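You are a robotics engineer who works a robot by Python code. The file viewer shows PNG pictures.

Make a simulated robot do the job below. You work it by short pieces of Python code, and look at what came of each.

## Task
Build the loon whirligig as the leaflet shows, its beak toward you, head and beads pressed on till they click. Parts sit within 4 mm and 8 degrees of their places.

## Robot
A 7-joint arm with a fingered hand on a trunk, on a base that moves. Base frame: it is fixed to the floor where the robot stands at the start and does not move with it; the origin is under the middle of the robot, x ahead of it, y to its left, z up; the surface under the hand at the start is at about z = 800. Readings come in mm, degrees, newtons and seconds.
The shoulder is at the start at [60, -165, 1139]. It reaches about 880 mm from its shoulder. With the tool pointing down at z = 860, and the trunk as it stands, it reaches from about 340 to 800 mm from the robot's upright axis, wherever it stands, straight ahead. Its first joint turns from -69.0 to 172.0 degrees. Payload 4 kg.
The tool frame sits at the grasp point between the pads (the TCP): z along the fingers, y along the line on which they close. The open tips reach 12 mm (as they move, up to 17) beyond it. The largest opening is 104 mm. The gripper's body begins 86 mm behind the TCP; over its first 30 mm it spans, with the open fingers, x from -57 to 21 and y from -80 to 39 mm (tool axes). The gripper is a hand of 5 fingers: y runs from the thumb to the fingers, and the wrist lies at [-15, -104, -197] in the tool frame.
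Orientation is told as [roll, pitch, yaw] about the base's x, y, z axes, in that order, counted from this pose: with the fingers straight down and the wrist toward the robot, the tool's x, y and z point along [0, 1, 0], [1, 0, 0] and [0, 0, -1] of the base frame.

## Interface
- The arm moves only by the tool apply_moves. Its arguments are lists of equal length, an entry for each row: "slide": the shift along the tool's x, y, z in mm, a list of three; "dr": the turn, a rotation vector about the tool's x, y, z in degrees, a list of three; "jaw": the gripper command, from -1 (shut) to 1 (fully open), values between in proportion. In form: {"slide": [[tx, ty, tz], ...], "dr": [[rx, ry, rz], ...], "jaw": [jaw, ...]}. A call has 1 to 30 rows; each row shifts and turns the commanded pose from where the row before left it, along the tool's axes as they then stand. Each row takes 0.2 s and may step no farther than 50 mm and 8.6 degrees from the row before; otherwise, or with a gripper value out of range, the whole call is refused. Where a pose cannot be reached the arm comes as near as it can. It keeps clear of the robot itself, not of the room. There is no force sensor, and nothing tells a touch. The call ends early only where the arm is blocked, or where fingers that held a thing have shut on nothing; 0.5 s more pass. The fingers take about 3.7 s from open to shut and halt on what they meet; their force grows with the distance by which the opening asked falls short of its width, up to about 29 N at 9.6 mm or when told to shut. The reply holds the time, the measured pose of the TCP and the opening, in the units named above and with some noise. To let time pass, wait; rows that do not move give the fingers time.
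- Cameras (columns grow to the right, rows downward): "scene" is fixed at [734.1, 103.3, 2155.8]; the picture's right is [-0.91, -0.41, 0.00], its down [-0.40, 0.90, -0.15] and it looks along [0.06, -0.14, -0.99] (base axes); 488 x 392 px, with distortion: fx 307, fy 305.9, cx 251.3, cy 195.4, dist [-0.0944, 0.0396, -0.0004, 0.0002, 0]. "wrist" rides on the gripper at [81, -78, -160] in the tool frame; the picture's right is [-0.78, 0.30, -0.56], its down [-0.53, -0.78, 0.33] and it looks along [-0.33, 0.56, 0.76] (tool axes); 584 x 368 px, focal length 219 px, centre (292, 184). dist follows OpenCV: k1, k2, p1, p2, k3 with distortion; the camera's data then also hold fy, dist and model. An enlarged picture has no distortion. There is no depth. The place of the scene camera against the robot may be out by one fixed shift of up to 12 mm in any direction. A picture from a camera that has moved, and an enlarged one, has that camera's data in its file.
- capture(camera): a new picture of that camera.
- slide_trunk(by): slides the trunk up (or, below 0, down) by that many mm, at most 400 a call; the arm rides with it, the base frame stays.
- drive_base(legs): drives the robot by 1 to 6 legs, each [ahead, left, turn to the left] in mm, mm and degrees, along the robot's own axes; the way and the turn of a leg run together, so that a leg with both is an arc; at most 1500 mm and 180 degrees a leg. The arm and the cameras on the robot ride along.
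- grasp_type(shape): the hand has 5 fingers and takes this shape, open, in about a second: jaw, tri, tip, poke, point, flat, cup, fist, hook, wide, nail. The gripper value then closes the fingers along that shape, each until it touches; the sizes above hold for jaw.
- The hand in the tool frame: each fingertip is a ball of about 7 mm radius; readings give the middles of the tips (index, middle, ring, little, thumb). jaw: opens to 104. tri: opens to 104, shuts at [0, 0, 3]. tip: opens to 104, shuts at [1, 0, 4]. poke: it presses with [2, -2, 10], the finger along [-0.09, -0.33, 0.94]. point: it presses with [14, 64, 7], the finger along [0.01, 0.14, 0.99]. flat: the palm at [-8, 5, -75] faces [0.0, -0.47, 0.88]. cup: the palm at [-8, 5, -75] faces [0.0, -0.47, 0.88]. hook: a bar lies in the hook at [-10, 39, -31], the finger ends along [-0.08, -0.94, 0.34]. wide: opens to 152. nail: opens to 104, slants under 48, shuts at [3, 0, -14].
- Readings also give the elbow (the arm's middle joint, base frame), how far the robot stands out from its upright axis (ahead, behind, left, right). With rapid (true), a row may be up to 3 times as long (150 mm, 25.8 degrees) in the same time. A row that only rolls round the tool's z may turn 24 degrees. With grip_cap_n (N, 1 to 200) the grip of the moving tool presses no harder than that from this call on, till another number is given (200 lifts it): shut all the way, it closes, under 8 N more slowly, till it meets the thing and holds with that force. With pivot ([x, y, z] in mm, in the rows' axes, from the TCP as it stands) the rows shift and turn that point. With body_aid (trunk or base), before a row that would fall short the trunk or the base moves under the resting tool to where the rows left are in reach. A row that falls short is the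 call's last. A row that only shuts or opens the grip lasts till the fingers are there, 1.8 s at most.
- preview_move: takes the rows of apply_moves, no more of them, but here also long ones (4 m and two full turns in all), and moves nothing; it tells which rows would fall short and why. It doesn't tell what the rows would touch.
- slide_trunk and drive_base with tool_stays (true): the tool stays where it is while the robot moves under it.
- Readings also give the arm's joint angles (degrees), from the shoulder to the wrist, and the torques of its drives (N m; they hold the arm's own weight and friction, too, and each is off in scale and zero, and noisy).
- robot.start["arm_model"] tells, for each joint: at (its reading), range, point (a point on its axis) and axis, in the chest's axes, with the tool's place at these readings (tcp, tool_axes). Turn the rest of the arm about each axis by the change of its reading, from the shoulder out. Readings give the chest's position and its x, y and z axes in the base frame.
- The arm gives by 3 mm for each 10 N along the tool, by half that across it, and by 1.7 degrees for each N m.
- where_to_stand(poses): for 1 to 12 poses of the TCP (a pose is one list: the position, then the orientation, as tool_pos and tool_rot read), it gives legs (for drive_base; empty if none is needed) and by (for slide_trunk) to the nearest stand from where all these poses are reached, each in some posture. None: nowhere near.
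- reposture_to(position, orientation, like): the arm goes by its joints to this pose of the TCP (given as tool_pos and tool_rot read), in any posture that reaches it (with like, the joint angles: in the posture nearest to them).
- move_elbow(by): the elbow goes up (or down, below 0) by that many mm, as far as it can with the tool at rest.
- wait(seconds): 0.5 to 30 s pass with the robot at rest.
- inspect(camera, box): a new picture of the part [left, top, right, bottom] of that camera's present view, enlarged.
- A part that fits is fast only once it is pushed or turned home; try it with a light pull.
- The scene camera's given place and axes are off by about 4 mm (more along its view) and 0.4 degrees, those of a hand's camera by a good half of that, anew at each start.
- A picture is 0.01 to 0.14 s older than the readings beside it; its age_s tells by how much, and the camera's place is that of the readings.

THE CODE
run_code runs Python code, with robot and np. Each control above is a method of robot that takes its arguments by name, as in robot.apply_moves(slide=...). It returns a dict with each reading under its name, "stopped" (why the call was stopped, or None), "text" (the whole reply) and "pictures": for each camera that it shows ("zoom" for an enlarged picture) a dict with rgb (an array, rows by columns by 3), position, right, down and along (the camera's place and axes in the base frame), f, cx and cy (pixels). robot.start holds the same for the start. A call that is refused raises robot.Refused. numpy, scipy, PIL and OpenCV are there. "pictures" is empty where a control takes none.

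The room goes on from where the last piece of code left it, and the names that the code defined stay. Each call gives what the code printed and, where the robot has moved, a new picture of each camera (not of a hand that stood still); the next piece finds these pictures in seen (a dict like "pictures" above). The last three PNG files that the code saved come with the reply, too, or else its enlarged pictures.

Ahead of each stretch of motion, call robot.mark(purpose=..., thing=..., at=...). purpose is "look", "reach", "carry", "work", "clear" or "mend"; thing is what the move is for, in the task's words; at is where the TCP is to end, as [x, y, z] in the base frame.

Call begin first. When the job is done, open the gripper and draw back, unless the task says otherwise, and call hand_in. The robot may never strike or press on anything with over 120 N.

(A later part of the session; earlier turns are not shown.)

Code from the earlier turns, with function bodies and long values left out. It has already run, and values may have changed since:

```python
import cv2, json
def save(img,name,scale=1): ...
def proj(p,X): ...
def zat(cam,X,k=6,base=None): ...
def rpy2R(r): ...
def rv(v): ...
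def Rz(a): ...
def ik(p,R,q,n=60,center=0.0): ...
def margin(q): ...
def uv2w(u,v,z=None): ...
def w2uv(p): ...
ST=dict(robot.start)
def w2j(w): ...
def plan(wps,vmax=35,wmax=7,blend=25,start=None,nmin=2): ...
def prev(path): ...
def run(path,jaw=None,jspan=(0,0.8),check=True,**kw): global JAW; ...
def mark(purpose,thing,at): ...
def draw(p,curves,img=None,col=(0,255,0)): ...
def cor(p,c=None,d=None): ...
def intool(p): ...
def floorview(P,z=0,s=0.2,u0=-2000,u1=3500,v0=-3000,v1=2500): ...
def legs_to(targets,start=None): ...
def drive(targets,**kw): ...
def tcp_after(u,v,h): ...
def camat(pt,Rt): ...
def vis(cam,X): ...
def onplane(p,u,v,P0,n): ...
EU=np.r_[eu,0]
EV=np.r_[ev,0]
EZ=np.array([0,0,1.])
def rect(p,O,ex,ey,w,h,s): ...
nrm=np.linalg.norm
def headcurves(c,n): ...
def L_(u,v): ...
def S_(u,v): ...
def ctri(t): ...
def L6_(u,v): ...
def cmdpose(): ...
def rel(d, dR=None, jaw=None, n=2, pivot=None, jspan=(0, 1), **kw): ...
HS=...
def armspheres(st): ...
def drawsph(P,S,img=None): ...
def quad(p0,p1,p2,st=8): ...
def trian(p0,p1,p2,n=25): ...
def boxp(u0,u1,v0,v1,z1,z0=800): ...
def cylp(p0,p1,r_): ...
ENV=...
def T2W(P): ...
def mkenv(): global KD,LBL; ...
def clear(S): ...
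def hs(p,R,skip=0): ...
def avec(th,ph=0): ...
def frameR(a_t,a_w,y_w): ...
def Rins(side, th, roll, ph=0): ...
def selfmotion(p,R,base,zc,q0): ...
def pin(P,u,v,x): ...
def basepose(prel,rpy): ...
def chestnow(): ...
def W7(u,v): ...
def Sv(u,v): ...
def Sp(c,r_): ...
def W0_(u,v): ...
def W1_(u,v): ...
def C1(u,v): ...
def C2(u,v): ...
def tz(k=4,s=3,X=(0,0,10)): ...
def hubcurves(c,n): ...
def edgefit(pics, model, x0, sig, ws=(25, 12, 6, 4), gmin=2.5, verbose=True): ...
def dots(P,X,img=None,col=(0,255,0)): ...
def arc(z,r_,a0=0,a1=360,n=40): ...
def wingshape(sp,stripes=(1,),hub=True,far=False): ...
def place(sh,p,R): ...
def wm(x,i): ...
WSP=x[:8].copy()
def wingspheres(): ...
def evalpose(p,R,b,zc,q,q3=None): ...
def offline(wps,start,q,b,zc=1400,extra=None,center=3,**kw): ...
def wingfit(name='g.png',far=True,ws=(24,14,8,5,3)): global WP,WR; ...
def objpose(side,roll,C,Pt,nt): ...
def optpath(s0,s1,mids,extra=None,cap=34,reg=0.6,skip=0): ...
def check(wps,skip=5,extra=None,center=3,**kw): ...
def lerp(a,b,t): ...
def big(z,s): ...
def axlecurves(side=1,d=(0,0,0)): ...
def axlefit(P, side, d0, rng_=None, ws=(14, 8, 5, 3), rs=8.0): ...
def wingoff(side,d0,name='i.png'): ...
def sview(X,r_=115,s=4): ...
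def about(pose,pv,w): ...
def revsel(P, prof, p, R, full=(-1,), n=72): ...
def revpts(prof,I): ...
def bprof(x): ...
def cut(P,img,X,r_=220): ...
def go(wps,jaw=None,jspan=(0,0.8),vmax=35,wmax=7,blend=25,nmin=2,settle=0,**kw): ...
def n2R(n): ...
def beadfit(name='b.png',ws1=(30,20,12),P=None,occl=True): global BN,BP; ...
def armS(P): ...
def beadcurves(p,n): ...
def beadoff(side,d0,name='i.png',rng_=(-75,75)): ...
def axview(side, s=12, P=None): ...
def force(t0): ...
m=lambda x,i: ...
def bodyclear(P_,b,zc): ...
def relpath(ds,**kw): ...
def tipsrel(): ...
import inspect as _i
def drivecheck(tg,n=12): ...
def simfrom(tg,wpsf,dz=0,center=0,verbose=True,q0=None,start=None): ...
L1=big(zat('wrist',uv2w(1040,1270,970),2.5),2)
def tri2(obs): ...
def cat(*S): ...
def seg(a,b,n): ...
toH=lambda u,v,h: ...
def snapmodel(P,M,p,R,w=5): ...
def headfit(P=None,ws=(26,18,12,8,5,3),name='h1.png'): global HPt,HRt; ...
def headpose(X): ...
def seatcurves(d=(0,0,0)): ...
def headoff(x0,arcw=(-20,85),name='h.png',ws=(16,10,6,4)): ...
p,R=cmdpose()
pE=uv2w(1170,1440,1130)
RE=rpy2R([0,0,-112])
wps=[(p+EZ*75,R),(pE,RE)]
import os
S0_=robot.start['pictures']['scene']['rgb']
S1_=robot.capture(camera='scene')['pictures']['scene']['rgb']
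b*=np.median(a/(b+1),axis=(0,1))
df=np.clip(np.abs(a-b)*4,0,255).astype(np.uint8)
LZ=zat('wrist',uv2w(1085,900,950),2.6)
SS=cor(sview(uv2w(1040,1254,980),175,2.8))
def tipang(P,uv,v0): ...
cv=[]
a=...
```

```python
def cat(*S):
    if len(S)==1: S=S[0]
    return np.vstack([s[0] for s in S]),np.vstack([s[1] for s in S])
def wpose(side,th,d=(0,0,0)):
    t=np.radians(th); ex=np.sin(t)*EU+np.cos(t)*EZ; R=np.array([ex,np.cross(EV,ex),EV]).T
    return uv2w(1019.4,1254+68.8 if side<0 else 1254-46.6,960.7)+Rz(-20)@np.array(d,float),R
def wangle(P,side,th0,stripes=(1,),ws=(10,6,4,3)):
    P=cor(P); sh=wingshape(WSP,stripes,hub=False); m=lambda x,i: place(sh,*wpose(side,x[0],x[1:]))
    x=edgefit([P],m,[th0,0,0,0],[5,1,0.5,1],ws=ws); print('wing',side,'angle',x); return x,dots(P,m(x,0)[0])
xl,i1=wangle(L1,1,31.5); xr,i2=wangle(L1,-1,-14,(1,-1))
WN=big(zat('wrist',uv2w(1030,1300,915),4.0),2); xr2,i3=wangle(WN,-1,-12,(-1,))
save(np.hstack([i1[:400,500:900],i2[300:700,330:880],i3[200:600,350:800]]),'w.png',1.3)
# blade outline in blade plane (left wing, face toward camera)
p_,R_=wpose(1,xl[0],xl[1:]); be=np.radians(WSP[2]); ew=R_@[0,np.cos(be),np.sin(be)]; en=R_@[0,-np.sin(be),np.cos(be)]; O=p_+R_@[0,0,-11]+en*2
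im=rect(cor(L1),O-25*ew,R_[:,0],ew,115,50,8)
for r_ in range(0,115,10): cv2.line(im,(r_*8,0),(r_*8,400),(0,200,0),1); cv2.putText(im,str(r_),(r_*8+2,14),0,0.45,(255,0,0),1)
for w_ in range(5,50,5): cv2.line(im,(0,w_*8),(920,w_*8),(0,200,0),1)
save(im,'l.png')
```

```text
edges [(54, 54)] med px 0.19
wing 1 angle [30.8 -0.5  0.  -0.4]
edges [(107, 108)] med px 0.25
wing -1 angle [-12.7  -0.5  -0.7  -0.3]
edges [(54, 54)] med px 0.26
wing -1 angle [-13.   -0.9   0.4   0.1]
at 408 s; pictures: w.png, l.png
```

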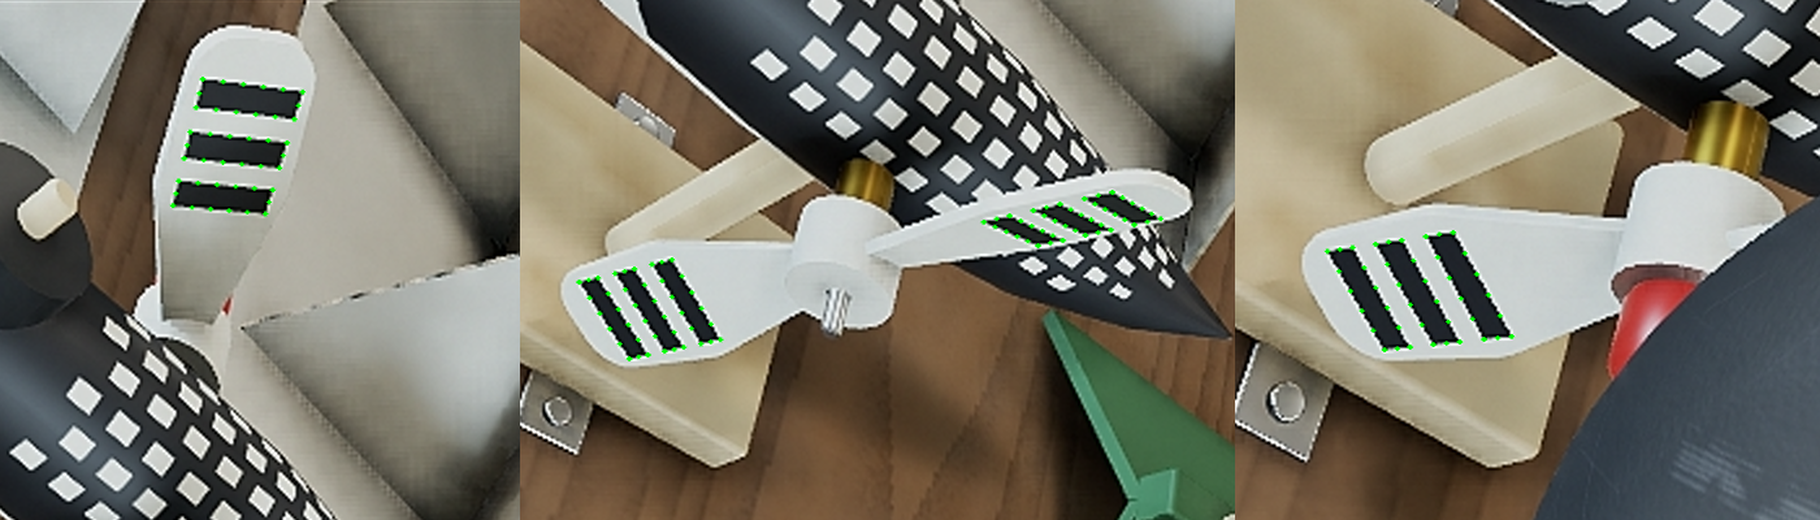

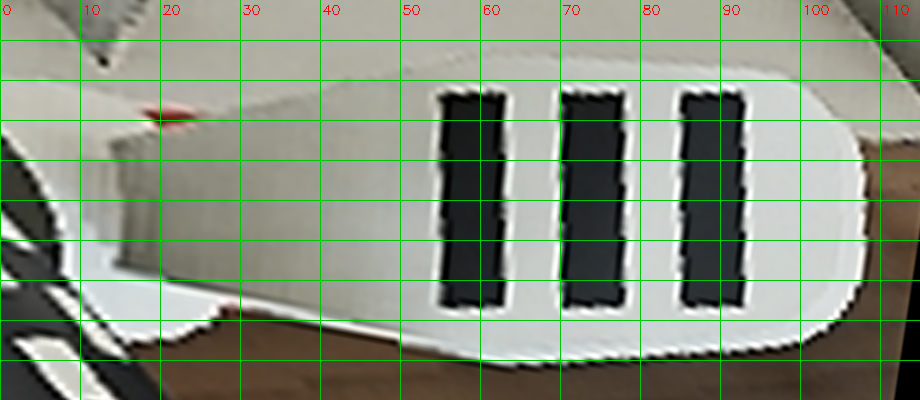

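```python
def bladepts(side,th):
    p_,R_=wpose(side,th); be=np.radians(24.8); o=[]
    for sg in (1,-1):
        for r_ in np.arange(15,108.1,3):
            hw=np.interp(r_,[15,62,98,104,108],[8,18.5,16,12,4])
            for w_ in np.linspace(-hw,hw,9): o.append(w2uv(p_+R_@[sg*r_,sg*w_*np.cos(be),-11+w_*np.sin(be)]))
    return np.array(o)
ENV['wingL']=bladepts(1,31); ENV['wingR']=bladepts(-1,-13)
sp=np.random.default_rng(0).normal(size=(300,3)); sp/=nrm(sp,axis=1)[:,None]
ENV['head']=np.vstack([np.array([1093.5,1254.4,1006])+c[:3]+sp*c[3] for c in np.array([[0,0,8,18],[0,0,30,16],[-7,0,58,17],[12,0,58,18],[38,0,58,7],[55,0,58,5],[68,0,57,3]],float)]); mkenv()
RN=rpy2R([0,0,-120]); FI=np.array([9.1,49.5,4.0]); FT=np.array([0.2,-50.7,3.2])
def ballR(th): t=np.radians(th); return uv2w(1019.4+92*np.sin(t)-22.8*np.cos(t),1306,960.7+92*np.cos(t)+22.8*np.sin(t))
wA=[(uv2w(968,1350,1078)-RN@FI,RN),(ballR(-18.5)-RN@FI,RN)]
wB=[(ballR(-9)-RN@FI,RN),(ballR(0)-RN@FI,RN)]
RN2=rpy2R([0,0,-128])
wC=[(ballR(-4)+EZ*55-RN@FI,RN),(uv2w(1060,1215,1118)-RN2@FT,RN2),(uv2w(1104,1198,1095)-RN2@FT,RN2),(uv2w(1102,1202,1027)-RN2@FT,RN2)]
wD=[(uv2w(1042.7,1202,1052.7)-RN2@FT,RN2)]
HS0=HS.copy(); HS=HS.copy(); HS[[0,1],1]=50; HS[2,1]=-51; HS[[3,4],1]=56; HS[[5,6],1]=56; HS[[7,8],1]=42; HS[18,1]=-54; HS[19,1]=-53
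check(wA+wB,skip=0,center=0,blend=12)
ENV['wingR']=bladepts(-1,0); mkenv()
q_,st_=simfrom((*w2uv(ST['robot x, y, heading'])[:2],ST['robot x, y, heading'][2]),wA+wB,center=0.5)
pth=plan(wC,start=st_,blend=12,vmax=30); print([clear(hs(p_,R_,0)) for p_,R_ in pth])
pth=plan(wD,start=pth[-1],vmax=10); print([clear(hs(p_,R_,0)) for p_,R_ in pth])
_=simfrom((*w2uv(ST['robot x, y, heading'])[:2],ST['robot x, y, heading'][2]),wC+wD,center=0.5,q0=q_,start=st_)
```

```text
11 rows: every row is in reach
hand [126, 115, 104, 77, 54, 40, 35, 23, 5, -6, -2] (-6.4, 0, 'wingR')
arm (230.8, 0, 'wingR') margin,joint,row (12, 4, 0) q end [  83.6   47.4 -104.3   99.   -75.6   38.8  141.8]
(np.float64(1533.7870272766263), np.float64(1312.597444945932), 162.2) 0 rows 11 hand (18.1, 0, 'wingR') arm (232.5, 0, 'wingR') marg (12, 4, 0) err 0.0 q [  83.3   47.4 -103.8   99.   -75.9   39.   141.9] elbow [1185.3 1700.5 1360.1]
[(0.2, 0, 'wingR'), (2.5, 0, 'wingR'), (15.2, 0, 'wingR'), (34.5, 0, 'wingR'), (46.9, 0, 'wingR'), (46.3, 2, 'wingR'), (35.9, 2, 'wingR'), (43.1, 2, 'wingR'), (42.4, 2, 'head'), (40.0, 2, 'head'), (42.1, 2, 'head'), (38.5, 2, 'head'), (32.4, 2, 'wingL'), (15.6, 2, 'wingL'), (12.0, 2, 'wingL'), (11.4, 18, 'wingL')]
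[(11.4, 18, 'wingL'), (9.1, 18, 'wingL'), (4.7, 18, 'wingL'), (-4.2, 2, 'wingL'), (-5.8, 2, 'wingL'), (-2.1, 2, 'wingL'), (1.5, 2, 'wingL'), (5.3, 2, 'wingL'), (8.1, 2, 'wingL'), (10.0, 2, 'wingL')]
(np.float64(1533.7870272766263), np.float64(1312.597444945932), 162.2) 0 rows 15 hand (1.9, 13, 'wingL') arm (162.7, 0, 'head') marg (0, 3, 8) err 0.0 q [ 112.9   -1.4 -145.6   96.7  -12.2   -1.9  131.8] elbow [1113.8 1440.4 1507.6]
at 408 s; pictures: scene, wrist
```

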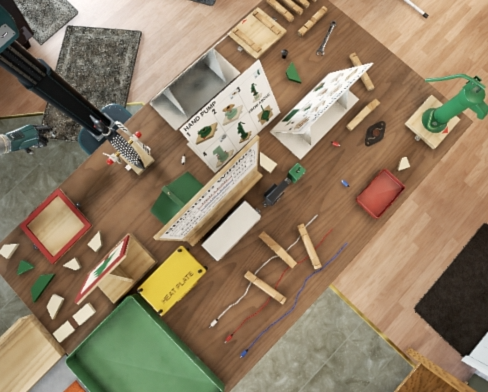

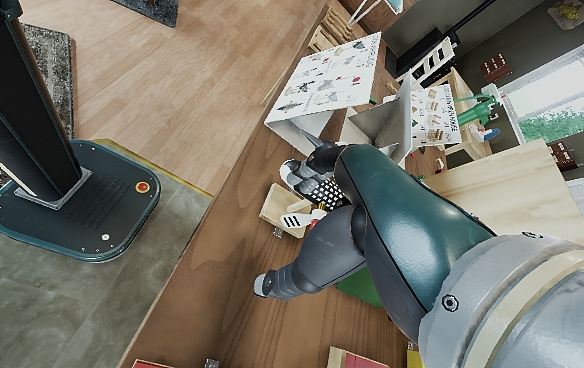

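```python
ENVL=ENV.pop('wingL'); mkenv(); B_=(*[float(round(a,1)) for a in w2uv(ST['robot x, y, heading'])[:2]],ST['robot x, y, heading'][2])
c,Rc=chestnow()
for psi in (-115,-135,-150,-165):
  for tv in (0,15):
    for tu in (0,-10):
        R2=rv(EU*tu)@rv(EV*tv)@rpy2R([0,0,psi])
        w_=[(ballR(-4)+EZ*55-RN@FI,RN),(uv2w(1060,1215,1118)-R2@FT,R2),(uv2w(1104,1198,1095)-R2@FT,R2),(uv2w(1102,1202,1027)-R2@FT,R2),(uv2w(1042.7,1202,1052.7)-R2@FT,R2)]
        pth=plan(w_,start=st_,blend=12,vmax=25); q=q_.copy(); mg=[]; ch=[]; qs=[]
        for p_,R_ in pth[1:]:
            q,e=ik(Rc.T@(p_-c),Rc.T@R_,q,center=0.5,n=12); mg.append(margin(q)-e); ch.append(clear(hs(p_,R_,0))); qs.append(q)
        print(psi,tv,tu,'marg',round(min(mg)),min(ch[4:]),q,'maxstep',np.abs(np.diff(qs,axis=0)).max().round())
ENV['wingL']=ENVL; mkenv()
```

```text
-115 0 0 marg 0 (22.6, 18, 'head') [ 104.1    8.  -132.8   93.9  -58.5   12.8  156.7] maxstep 15.0
-115 0 -10 marg 0 (17.7, 19, 'head') [  54.4   23.   -69.2   96.5 -106.2   52.9  157.6] maxstep 16.0
-115 15 0 marg 0 (22.4, 18, 'head') [  43.8   16.1  -60.6  104.  -136.    67.8  160.2] maxstep 15.0
-115 15 -10 marg 0 (15.4, 19, 'head') [  42.    21.5  -59.9  106.4 -130.8   56.2  159.1] maxstep 20.0
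-135 0 0 marg -42 (22.8, 18, 'head') [ 113.6   -2.3 -147.    94.8  -45.6   -1.4  172. ] maxstep 24.0
-135 0 -10 marg 0 (18.9, 19, 'head') [  27.4    3.7  -33.5  100.5 -140.3   77.3  161.2] maxstep 49.0
-135 15 0 marg 0 (22.9, 18, 'head') [  27.5    5.9  -44.2  107.  -158.2   74.9  165.1] maxstep 37.0
-135 15 -10 marg 0 (16.6, 19, 'head') [  22.1    7.   -38.1  109.3 -152.5   67.3  161.3] maxstep 40.0
-150 0 0 marg -15 (22.9, 18, 'head') [  25.6   -4.7  -32.4  100.3 -163.    86.   171.1] maxstep 50.0
-150 0 -10 marg -32 (19.6, 19, 'head') [ 111.4    4.  -145.1  102.9   -4.3  -19.   139.1] maxstep 25.0
-150 15 0 marg -41 (23.2, 18, 'head') [  24.     4.   -39.1  107.6 -164.    74.1  172. ] maxstep 53.0
-150 15 -10 marg -21 (17.3, 19, 'head') [  17.6    3.   -34.8  110.8 -164.    67.2  172. ] maxstep 49.0
-165 0 0 marg -95 (23.6, 18, 'head') [ 115.6   -5.7 -146.6  101.7   35.   -26.   120.6] maxstep 52.0
-165 0 -10 marg -40 (20.4, 18, 'head') [  17.9   -8.9  -20.4  103.7 -164.    80.8  172. ] maxstep 67.0
-165 15 0 marg -83 (24.0, 18, 'head') [  19.     1.5  -29.4  108.2 -164.    72.2  172. ] maxstep 35.0
-165 15 -10 marg -59 (18.3, 19, 'head') [  12.7   -1.5  -25.   110.8 -164.    66.2  172. ] maxstep 47.0
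at 408 s; pictures: none, as the robot has not moved
```

```python
ENVL=ENV.pop('wingL'); mkenv()
for psi in (-105,-95,-85,-70):
  for tv in (0,-8,10):
    for tu in (0,-10):
        R2=rv(EU*tu)@rv(EV*tv)@rpy2R([0,0,psi])
        w_=[(ballR(-4)+EZ*55-RN@FI,RN),(uv2w(1060,1215,1112)-R2@FT,R2),(uv2w(1104,1198,1085)-R2@FT,R2),(uv2w(1102,1202,1027)-R2@FT,R2),(uv2w(1042.7,1202,1052.7)-R2@FT,R2)]
        pth=plan(w_,start=st_,blend=12,vmax=25); q=q_.copy(); mg=[]; ch=[]; qs=[]
        for p_,R_ in pth[1:]:
            q,e=ik(Rc.T@(p_-c),Rc.T@R_,q,center=1.5,n=12); mg.append(margin(q)-e); ch.append(clear(hs(p_,R_,0))); qs.append(q)
        print(psi,tv,tu,'marg',round(min(mg)),min(ch[4:]),qs[int(np.argmin(mg))],'maxstep',np.abs(np.diff(qs,axis=0)).max().round())
ENV['wingL']=ENVL; mkenv()
```

```text
-105 0 0 marg 1 (22.9, 18, 'head') [  87.1   19.  -109.3  104.   -93.5   34.2  170.5] maxstep 6.0
-105 0 -10 marg 9 (17.3, 19, 'head') [  86.2   25.6 -106.7  107.9  -89.    27.2  163.2] maxstep 7.0
-105 -8 0 marg 13 (23.5, 18, 'head') [  87.4   19.3 -106.    99.3  -75.7   39.   159. ] maxstep 4.0
-105 -8 -10 marg 23 (17.4, 19, 'head') [  82.6   25.3 -102.3  102.1  -72.1   33.5  149.4] maxstep 4.0
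-105 10 0 marg 0 (22.6, 18, 'head') [  84.7   24.1  -98.2  108.4 -104.5   44.4  171.8] maxstep 13.0
-105 10 -10 marg 1 (16.0, 19, 'head') [  74.8   29.1  -91.9  113.2 -111.9   39.5  171.4] maxstep 11.0
-95 0 0 marg 19 (23.1, 18, 'head') [  87.2   19.3 -105.1  102.9  -81.4   40.2  152.9] maxstep 5.0
-95 0 -10 marg 28 (16.9, 19, 'head') [  83.    25.5 -102.4  105.9  -78.7   33.6  144.3] maxstep 4.0
-95 -8 0 marg 27 (23.7, 18, 'head') [  84.2   19.  -102.    97.   -69.9   45.4  144.6] maxstep 4.0
-95 -8 -10 marg 28 (17.0, 19, 'head') [  87.7   48.3 -101.9  100.7  -73.6   43.5  143.6] maxstep 4.0
-95 10 0 marg 5 (22.7, 18, 'head') [  84.5   19.4 -106.7  108.4 -105.1   38.7  167. ] maxstep 6.0
-95 10 -10 marg 9 (15.7, 19, 'head') [  84.2   25.9 -104.7  112.6 -103.5   30.5  163. ] maxstep 8.0
-85 0 0 marg 28 (23.4, 18, 'head') [  87.7   48.2 -101.9  100.7  -73.7   43.6  143.6] maxstep 4.0
-85 0 -10 marg 29 (16.5, 19, 'head') [  87.7   48.3 -101.9  100.8  -73.7   43.5  143.5] maxstep 4.0
-85 -8 0 marg 28 (24.0, 18, 'head') [  87.7   48.2 -101.9  100.6  -73.6   43.7  143.5] maxstep 4.0
-85 -8 -10 marg 29 (16.7, 19, 'head') [  87.6   48.3 -101.8  100.7  -73.5   43.6  143.4] maxstep 4.0
-85 10 0 marg 21 (22.9, 18, 'head') [  85.7   18.1 -107.4  106.5  -93.8   39.9  150.6] maxstep 5.0
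-85 10 -10 marg 28 (15.5, 19, 'head') [  84.4   25.  -104.2  110.8  -91.    33.5  144.5] maxstep 6.0
-70 0 0 marg 29 (24.0, 18, 'head') [  87.7   48.2 -101.9  100.7  -73.6   43.7  143.3] maxstep 4.0
-70 0 -10 marg 29 (16.2, 19, 'head') [  87.6   48.3 -101.8  100.7  -73.5   43.6  143.2] maxstep 4.0
-70 -8 0 marg 29 (24.7, 18, 'head') [  87.7   48.2 -101.8  100.6  -73.4   43.8  143.2] maxstep 4.0
-70 -8 -10 marg 29 (16.6, 19, 'head') [  87.6   48.3 -101.8  100.6  -73.4   43.7  143.1] maxstep 5.0
-70 10 0 marg 29 (23.5, 18, 'head') [  87.7   48.2 -101.9  100.8  -73.8   43.6  143.4] maxstep 4.0
-70 10 -10 marg 29 (15.4, 19, 'head') [  87.7   48.3 -101.9  100.8  -73.8   43.5  143.4] maxstep 4.0
at 408 s; pictures: none, as the robot has not moved
```

```python
RN=rpy2R([0,0,-110]); RN2=rpy2R([0,0,-90])
wA=[(uv2w(968,1350,1078)-RN@FI,RN),(ballR(-18.5)-RN@FI,RN)]
path=plan(wA,start=cmdpose(),blend=14,vmax=32)+[(ballR(t)-RN@FI,RN) for t in (-16,-13.5,-11,-8.5,-6,-4,-2.5,-1.5,-1)]
mark('work','right wing',path[-1][0])
run(path)
WN=big(zat('wrist',uv2w(1019,1311,1020),2.2),2)
xr,i3=wangle(WN,-1,-1,(1,),ws=(16,10,6,4,3)); save(i3,'w.png')
save(sview(uv2w(1040,1254,990),175,2.8)['rgb'],'s.png')
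```

```text
{'stopped': None, 'time_s': 411.9, 'tool_pos': [1378.6, 70.3, 1055.3], 'tool_rot': [-0.2, -0.1, -109.8], 'grip_width': 85.8, 'joint angles': [81.6, 42.5, -102.0, 87.6, -63.3, 46.8, 121.3], 'elbow': [1692.9, 303.6, 1357.5], 'robot x, y, heading': [1878.5, -157.4, 162.2], 'chest position': [1862.1, -157.0, 1401.5]}
EXTRA {"joints allow a turn about the tool's z of": [30.0, -310.0]}
edges [(54, 54)] med px 0.37
wing -1 angle [-0.6 -0.9 -0.4 -0.1]
at 412 s; pictures: scene, wrist, w.png, s.png
```

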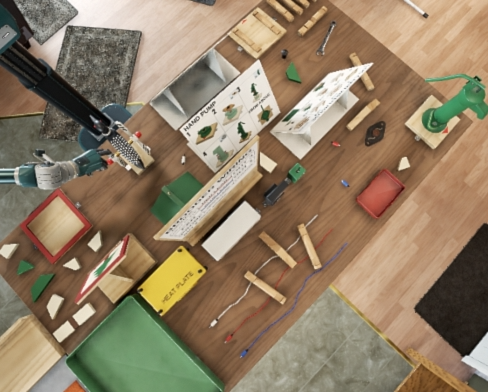

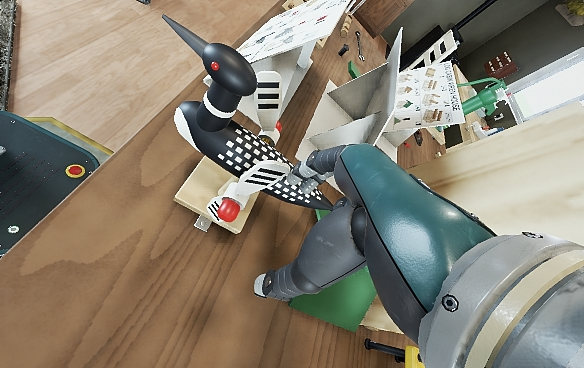

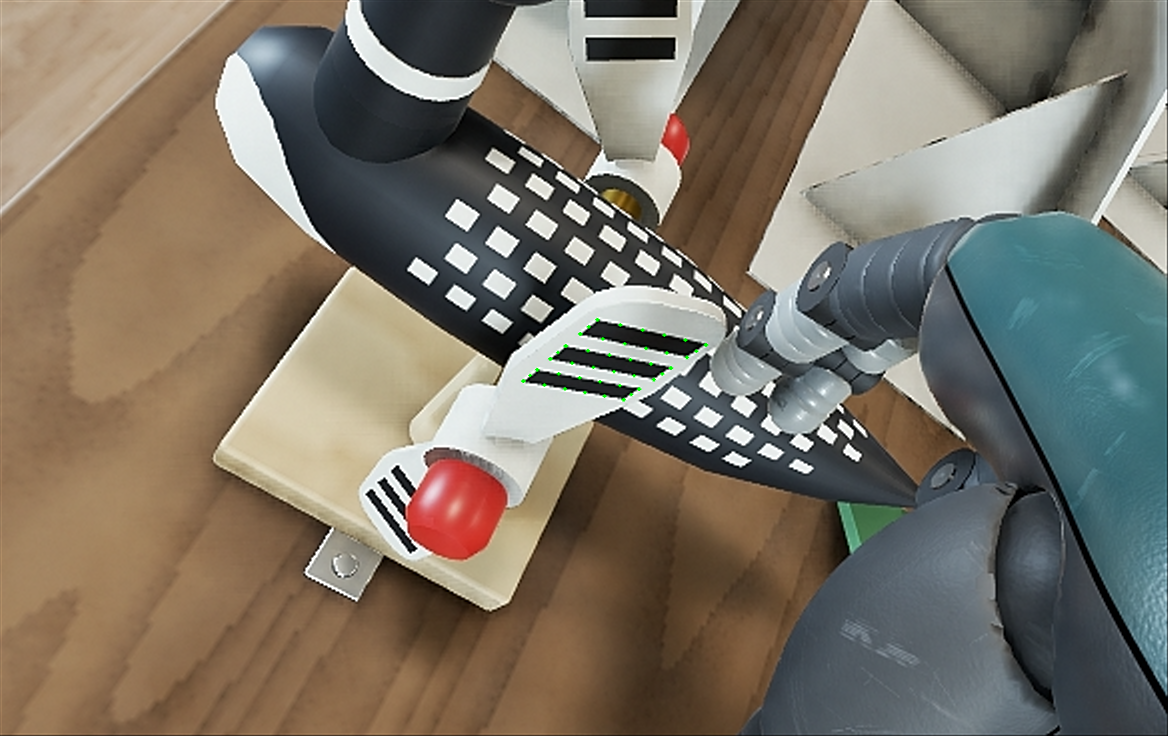

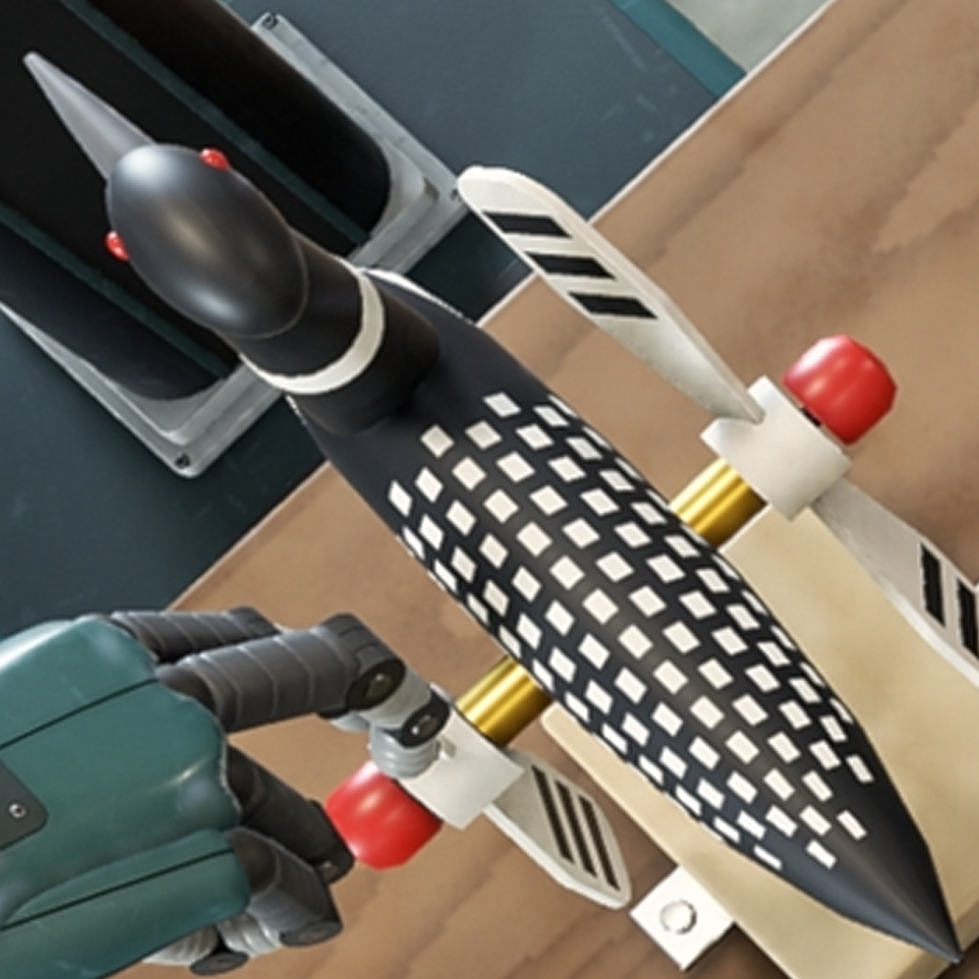

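```python
def ballL(th): t=np.radians(th); return uv2w(1019.4+94*np.sin(t)+23.5*np.cos(t),1201.5,960.7+94*np.cos(t)-23.5*np.sin(t))
wC=[(ballR(-6)+EZ*58-RN@FI,RN),(uv2w(1060,1215,1114)-RN2@FT,RN2),(uv2w(1105,1198,1088)-RN2@FT,RN2),(uv2w(1101,1201.5,1029)-RN2@FT,RN2)]
path=plan(wC,start=cmdpose(),blend=12,vmax=32)+[(uv2w(1094,1201.5,1028.5)-RN2@FT,RN2)]+[(ballL(t)-RN2@FT,RN2) for t in (31.5,28.5,25,21.5,18,14.5,11,8,5.5,3.5,2.2,1.5)]
print(len(path)-1); prev(path); print([clear(hs(p_,R_,0)) for p_,R_ in path])
```

```text
27
27 rows: every row is in reach
[(1.6, 0, 'wingR'), (4.5, 0, 'wingR'), (18.8, 0, 'wingR'), (37.4, 0, 'wingR'), (48.3, 0, 'wingR'), (46.2, 2, 'wingR'), (34.8, 2, 'wingR'), (43.8, 2, 'wingR'), (41.4, 2, 'head'), (39.5, 2, 'head'), (37.1, 2, 'head'), (33.7, 2, 'head'), (18.2, 2, 'wingL'), (11.2, 2, 'wingL'), (9.0, 18, 'wingL'), (2.4, 18, 'wingL'), (-2.3, 18, 'wingL'), (-3.3, 2, 'wingL'), (-5.9, 2, 'wingL'), (-6.0, 2, 'wingL'), (-3.6, 2, 'wingL'), (-1.0, 2, 'wingL'), (1.2, 2, 'wingL'), (3.3, 2, 'wingL'), (5.1, 2, 'wingL'), (6.7, 2, 'wingL'), (7.9, 2, 'wingL'), (8.6, 2, 'wingL')]
at 412 s; pictures: scene, wrist
```

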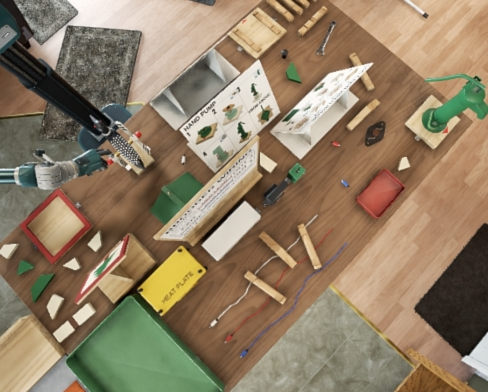

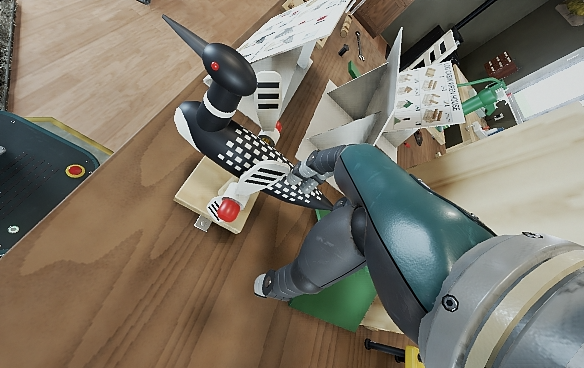

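```python
mark('work','left wing',path[-1][0])
run(path)
WN=big(zat('wrist',uv2w(1019,1200,1010),2.2),2)
sh=wingshape(WSP,(1,-1),hub=False)
save(dots(cor(WN),place(sh,*wpose(1,0))[0]),'w.png')
SS=cor(sview(uv2w(1030,1240,990),175,2.8)); save(dots(SS,np.vstack([place(sh,*wpose(1,0))[0],place(sh,*wpose(-1,0))[0]])),'s.png')
```

```text
{'stopped': None, 'time_s': 418.0, 'tool_pos': [1382.3, -145.5, 1057.1], 'tool_rot': [0.3, 0.1, -89.9], 'grip_width': 85.8, 'joint angles': [81.0, 16.1, -103.0, 84.5, -67.6, 46.9, 126.6], 'elbow': [1586.4, 190.4, 1350.6], 'robot x, y, heading': [1878.5, -157.4, 162.1], 'chest position': [1859.3, -159.1, 1409.1]}
EXTRA {"joints allow a turn about the tool's z of": [30.0, -350.0]}
at 418 s; pictures: scene, wrist, w.png, s.png
```

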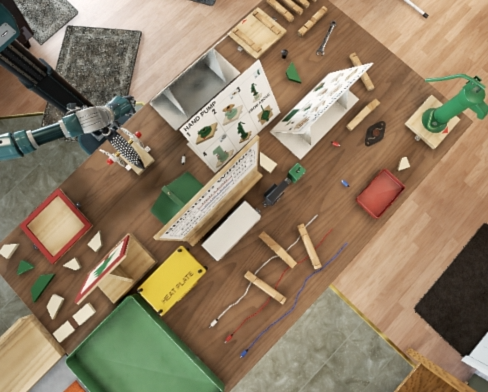

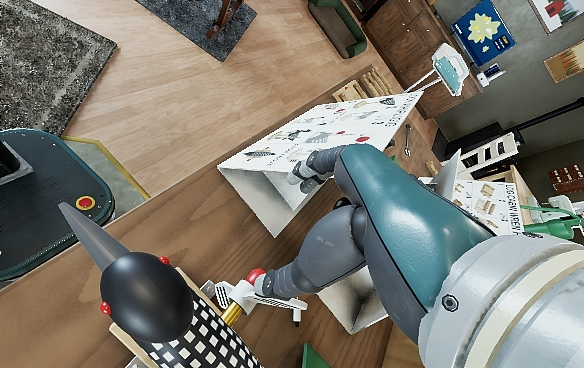

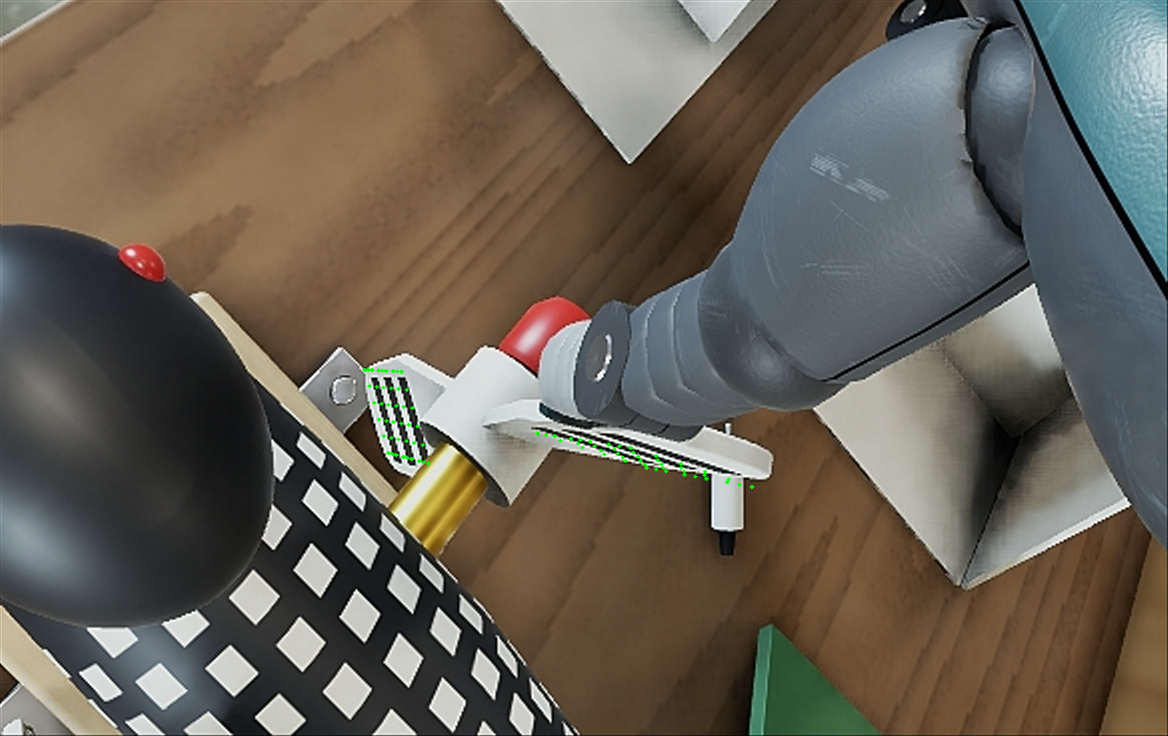

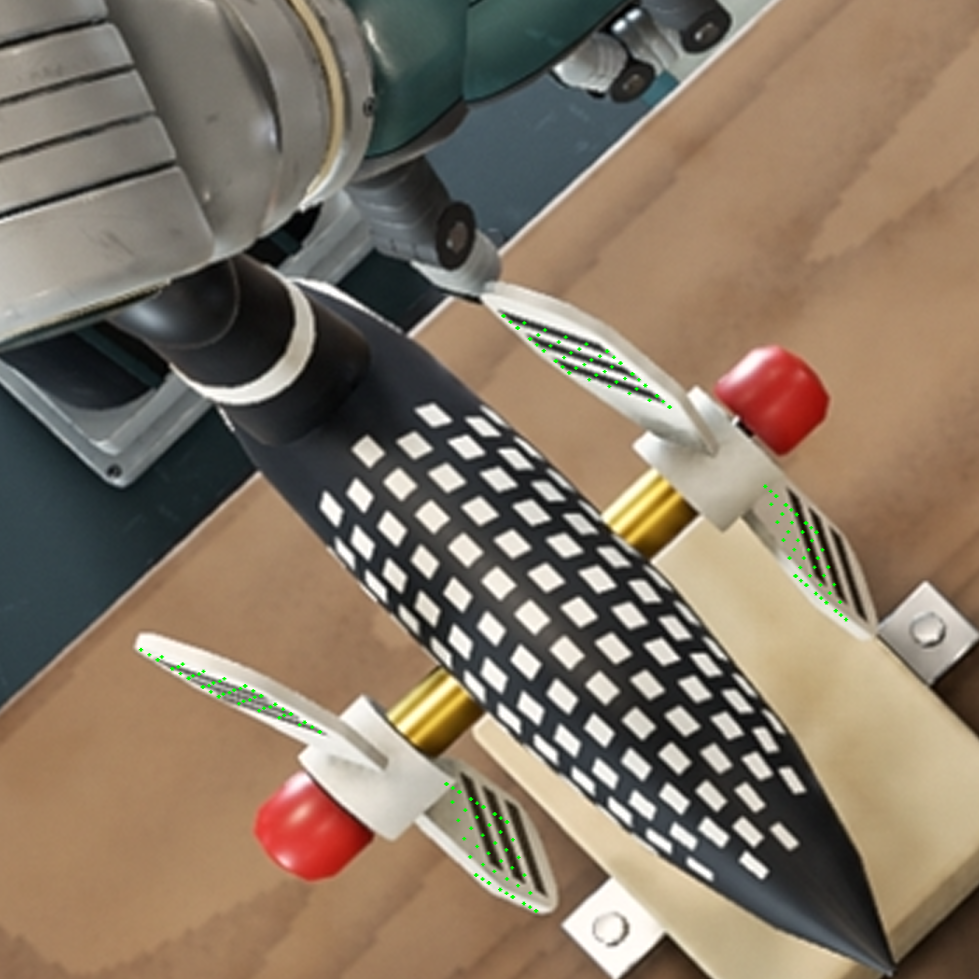

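```python
ENV['wingL']=bladepts(1,0.5); mkenv()
p,R=cmdpose(); pE=uv2w(1130,1440,1150); RE=rpy2R([0,0,-90])
wps=[(p+EU*8+EZ*4,R),(p+EU*14+EZ*85,R),(pE,RE)]
check(wps,skip=0,center=0,blend=8,vmax=32)
mark('clear','left wing',pE)
go(wps,jaw=1.0,jspan=(0.4,1),blend=8,vmax=32)
SS=cor(sview(uv2w(1040,1254,985),175,2.8))
xl,_=wangle(SS,1,0.5,(1,),ws=(5,3)); xr,_=wangle(SS,-1,0,(1,),ws=(4,3)); save(SS['rgb'],'s.png')
WN=big(zat('wrist',uv2w(1050,1260,985),2.0),2); save(WN['rgb'],'w.png')
save(np.vstack([axview(1),axview(-1)]),'a.png')
```

```text
14 rows: every row is in reach
hand [9, 21, 46, 66, 55, 55, 64, 54, 54, 65, 84, 109, 127, 136] (9.0, 2, 'wingL')
arm (165.0, 0, 'head') margin,joint,row (23, 4, 12) q end [  92.8   69.8 -102.3  120.6  -60.6   62.3  111.5]
{'stopped': None, 'time_s': 421.9, 'tool_pos': [1543.3, 100.7, 1149.2], 'tool_rot': [0.0, 0.0, -89.7], 'grip_width': 98.0, 'joint angles': [88.5, 66.6, -98.6, 116.1, -60.7, 63.8, 110.9], 'elbow': [1821.6, 358.1, 1402.7], 'robot x, y, heading': [1878.6, -157.4, 162.2], 'chest position': [1863.0, -155.7, 1408.6]}
EXTRA {"joints allow a turn about the tool's z of": [40.0, -300.0]}
tool uv [1130.5 1439.8 1149.2] err uv [ 0.5 -0.2 -0.8] rot err [0.  0.  0.3]
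edges [(50, 54)] med px 0.42
wing 1 angle [ 1.7 -0.  -0.   0. ]
edges [(52, 54)] med px 0.97
wing -1 angle [-0.6  0.8 -0.2  0.3]
red from..to [(70.6, 74.6), (70.6, 91.2), (69.4, 92.0), (70.5, 91.2)]
red from..to [(77.8, 89.7), (70.5, 90.7), (70.7, 91.3), (70.7, 90.8)]
at 422 s; pictures: scene, wrist, s.png, w.png, a.png
```

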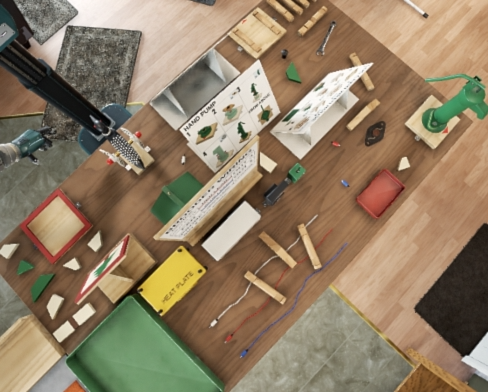

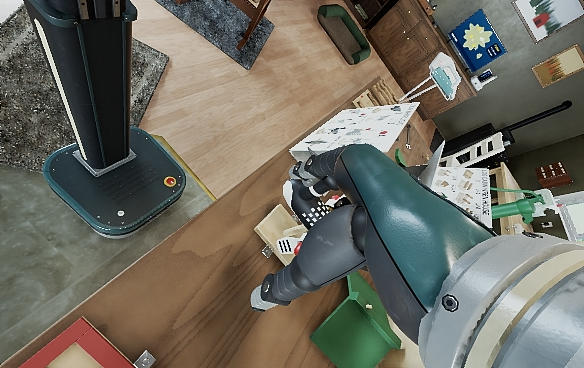

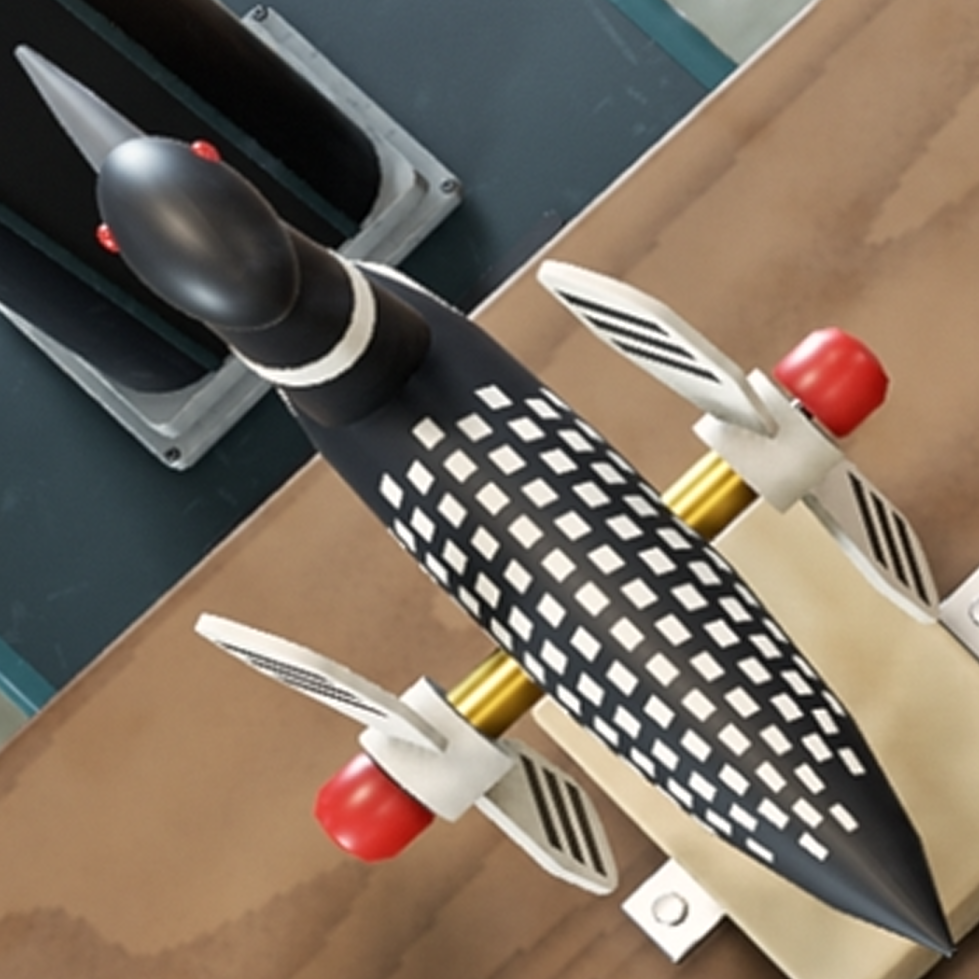

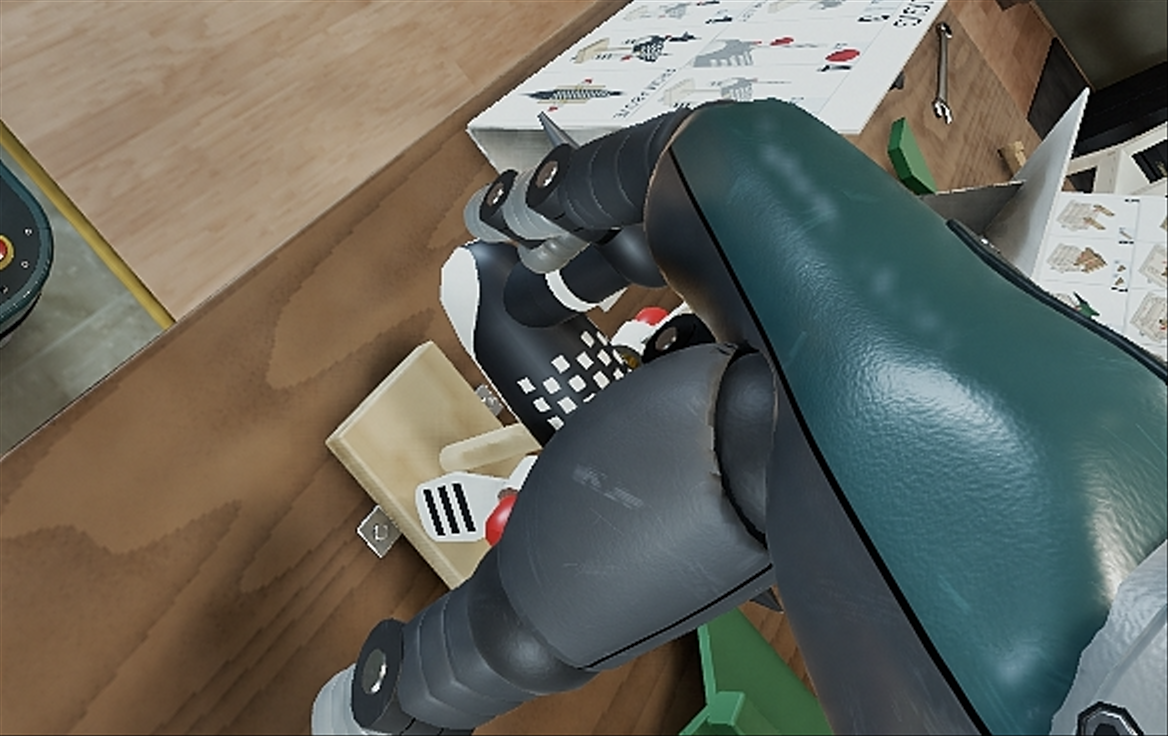

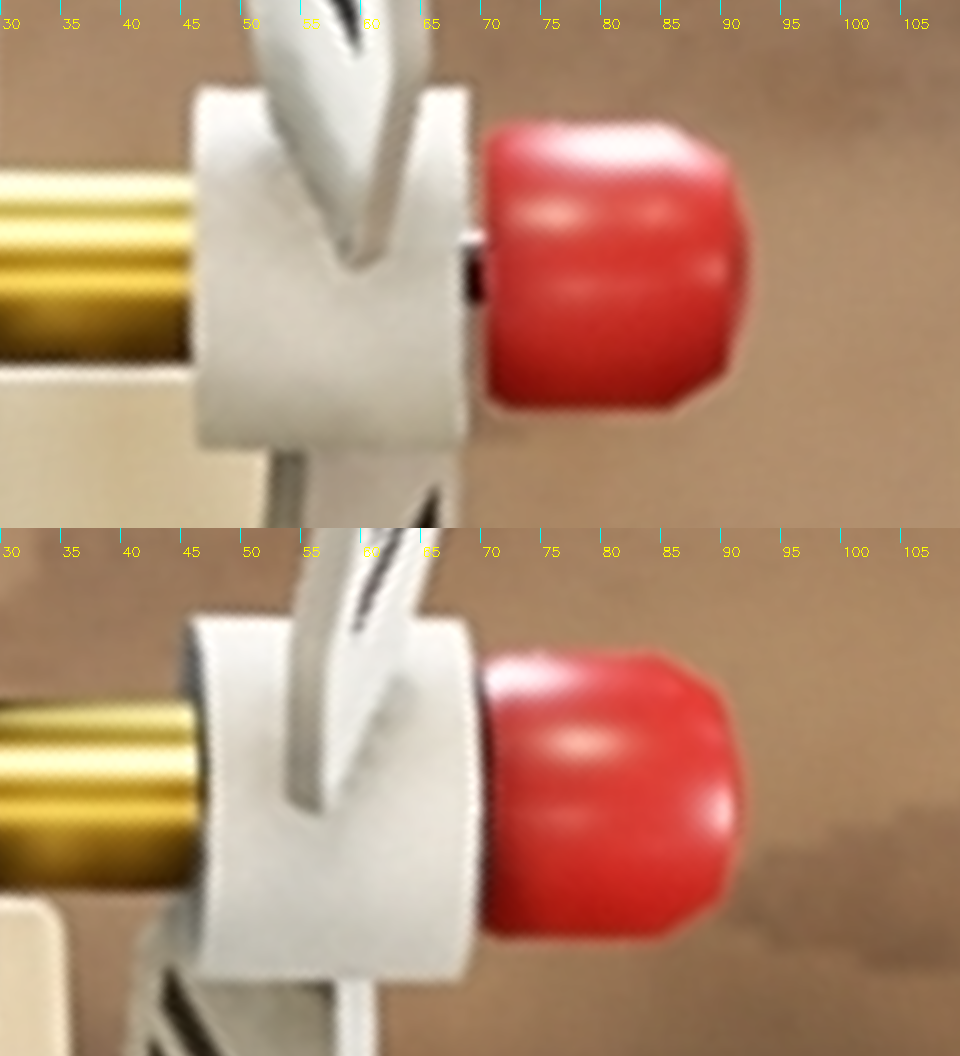

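Request:
hand_in()

```text
Handed in.
```

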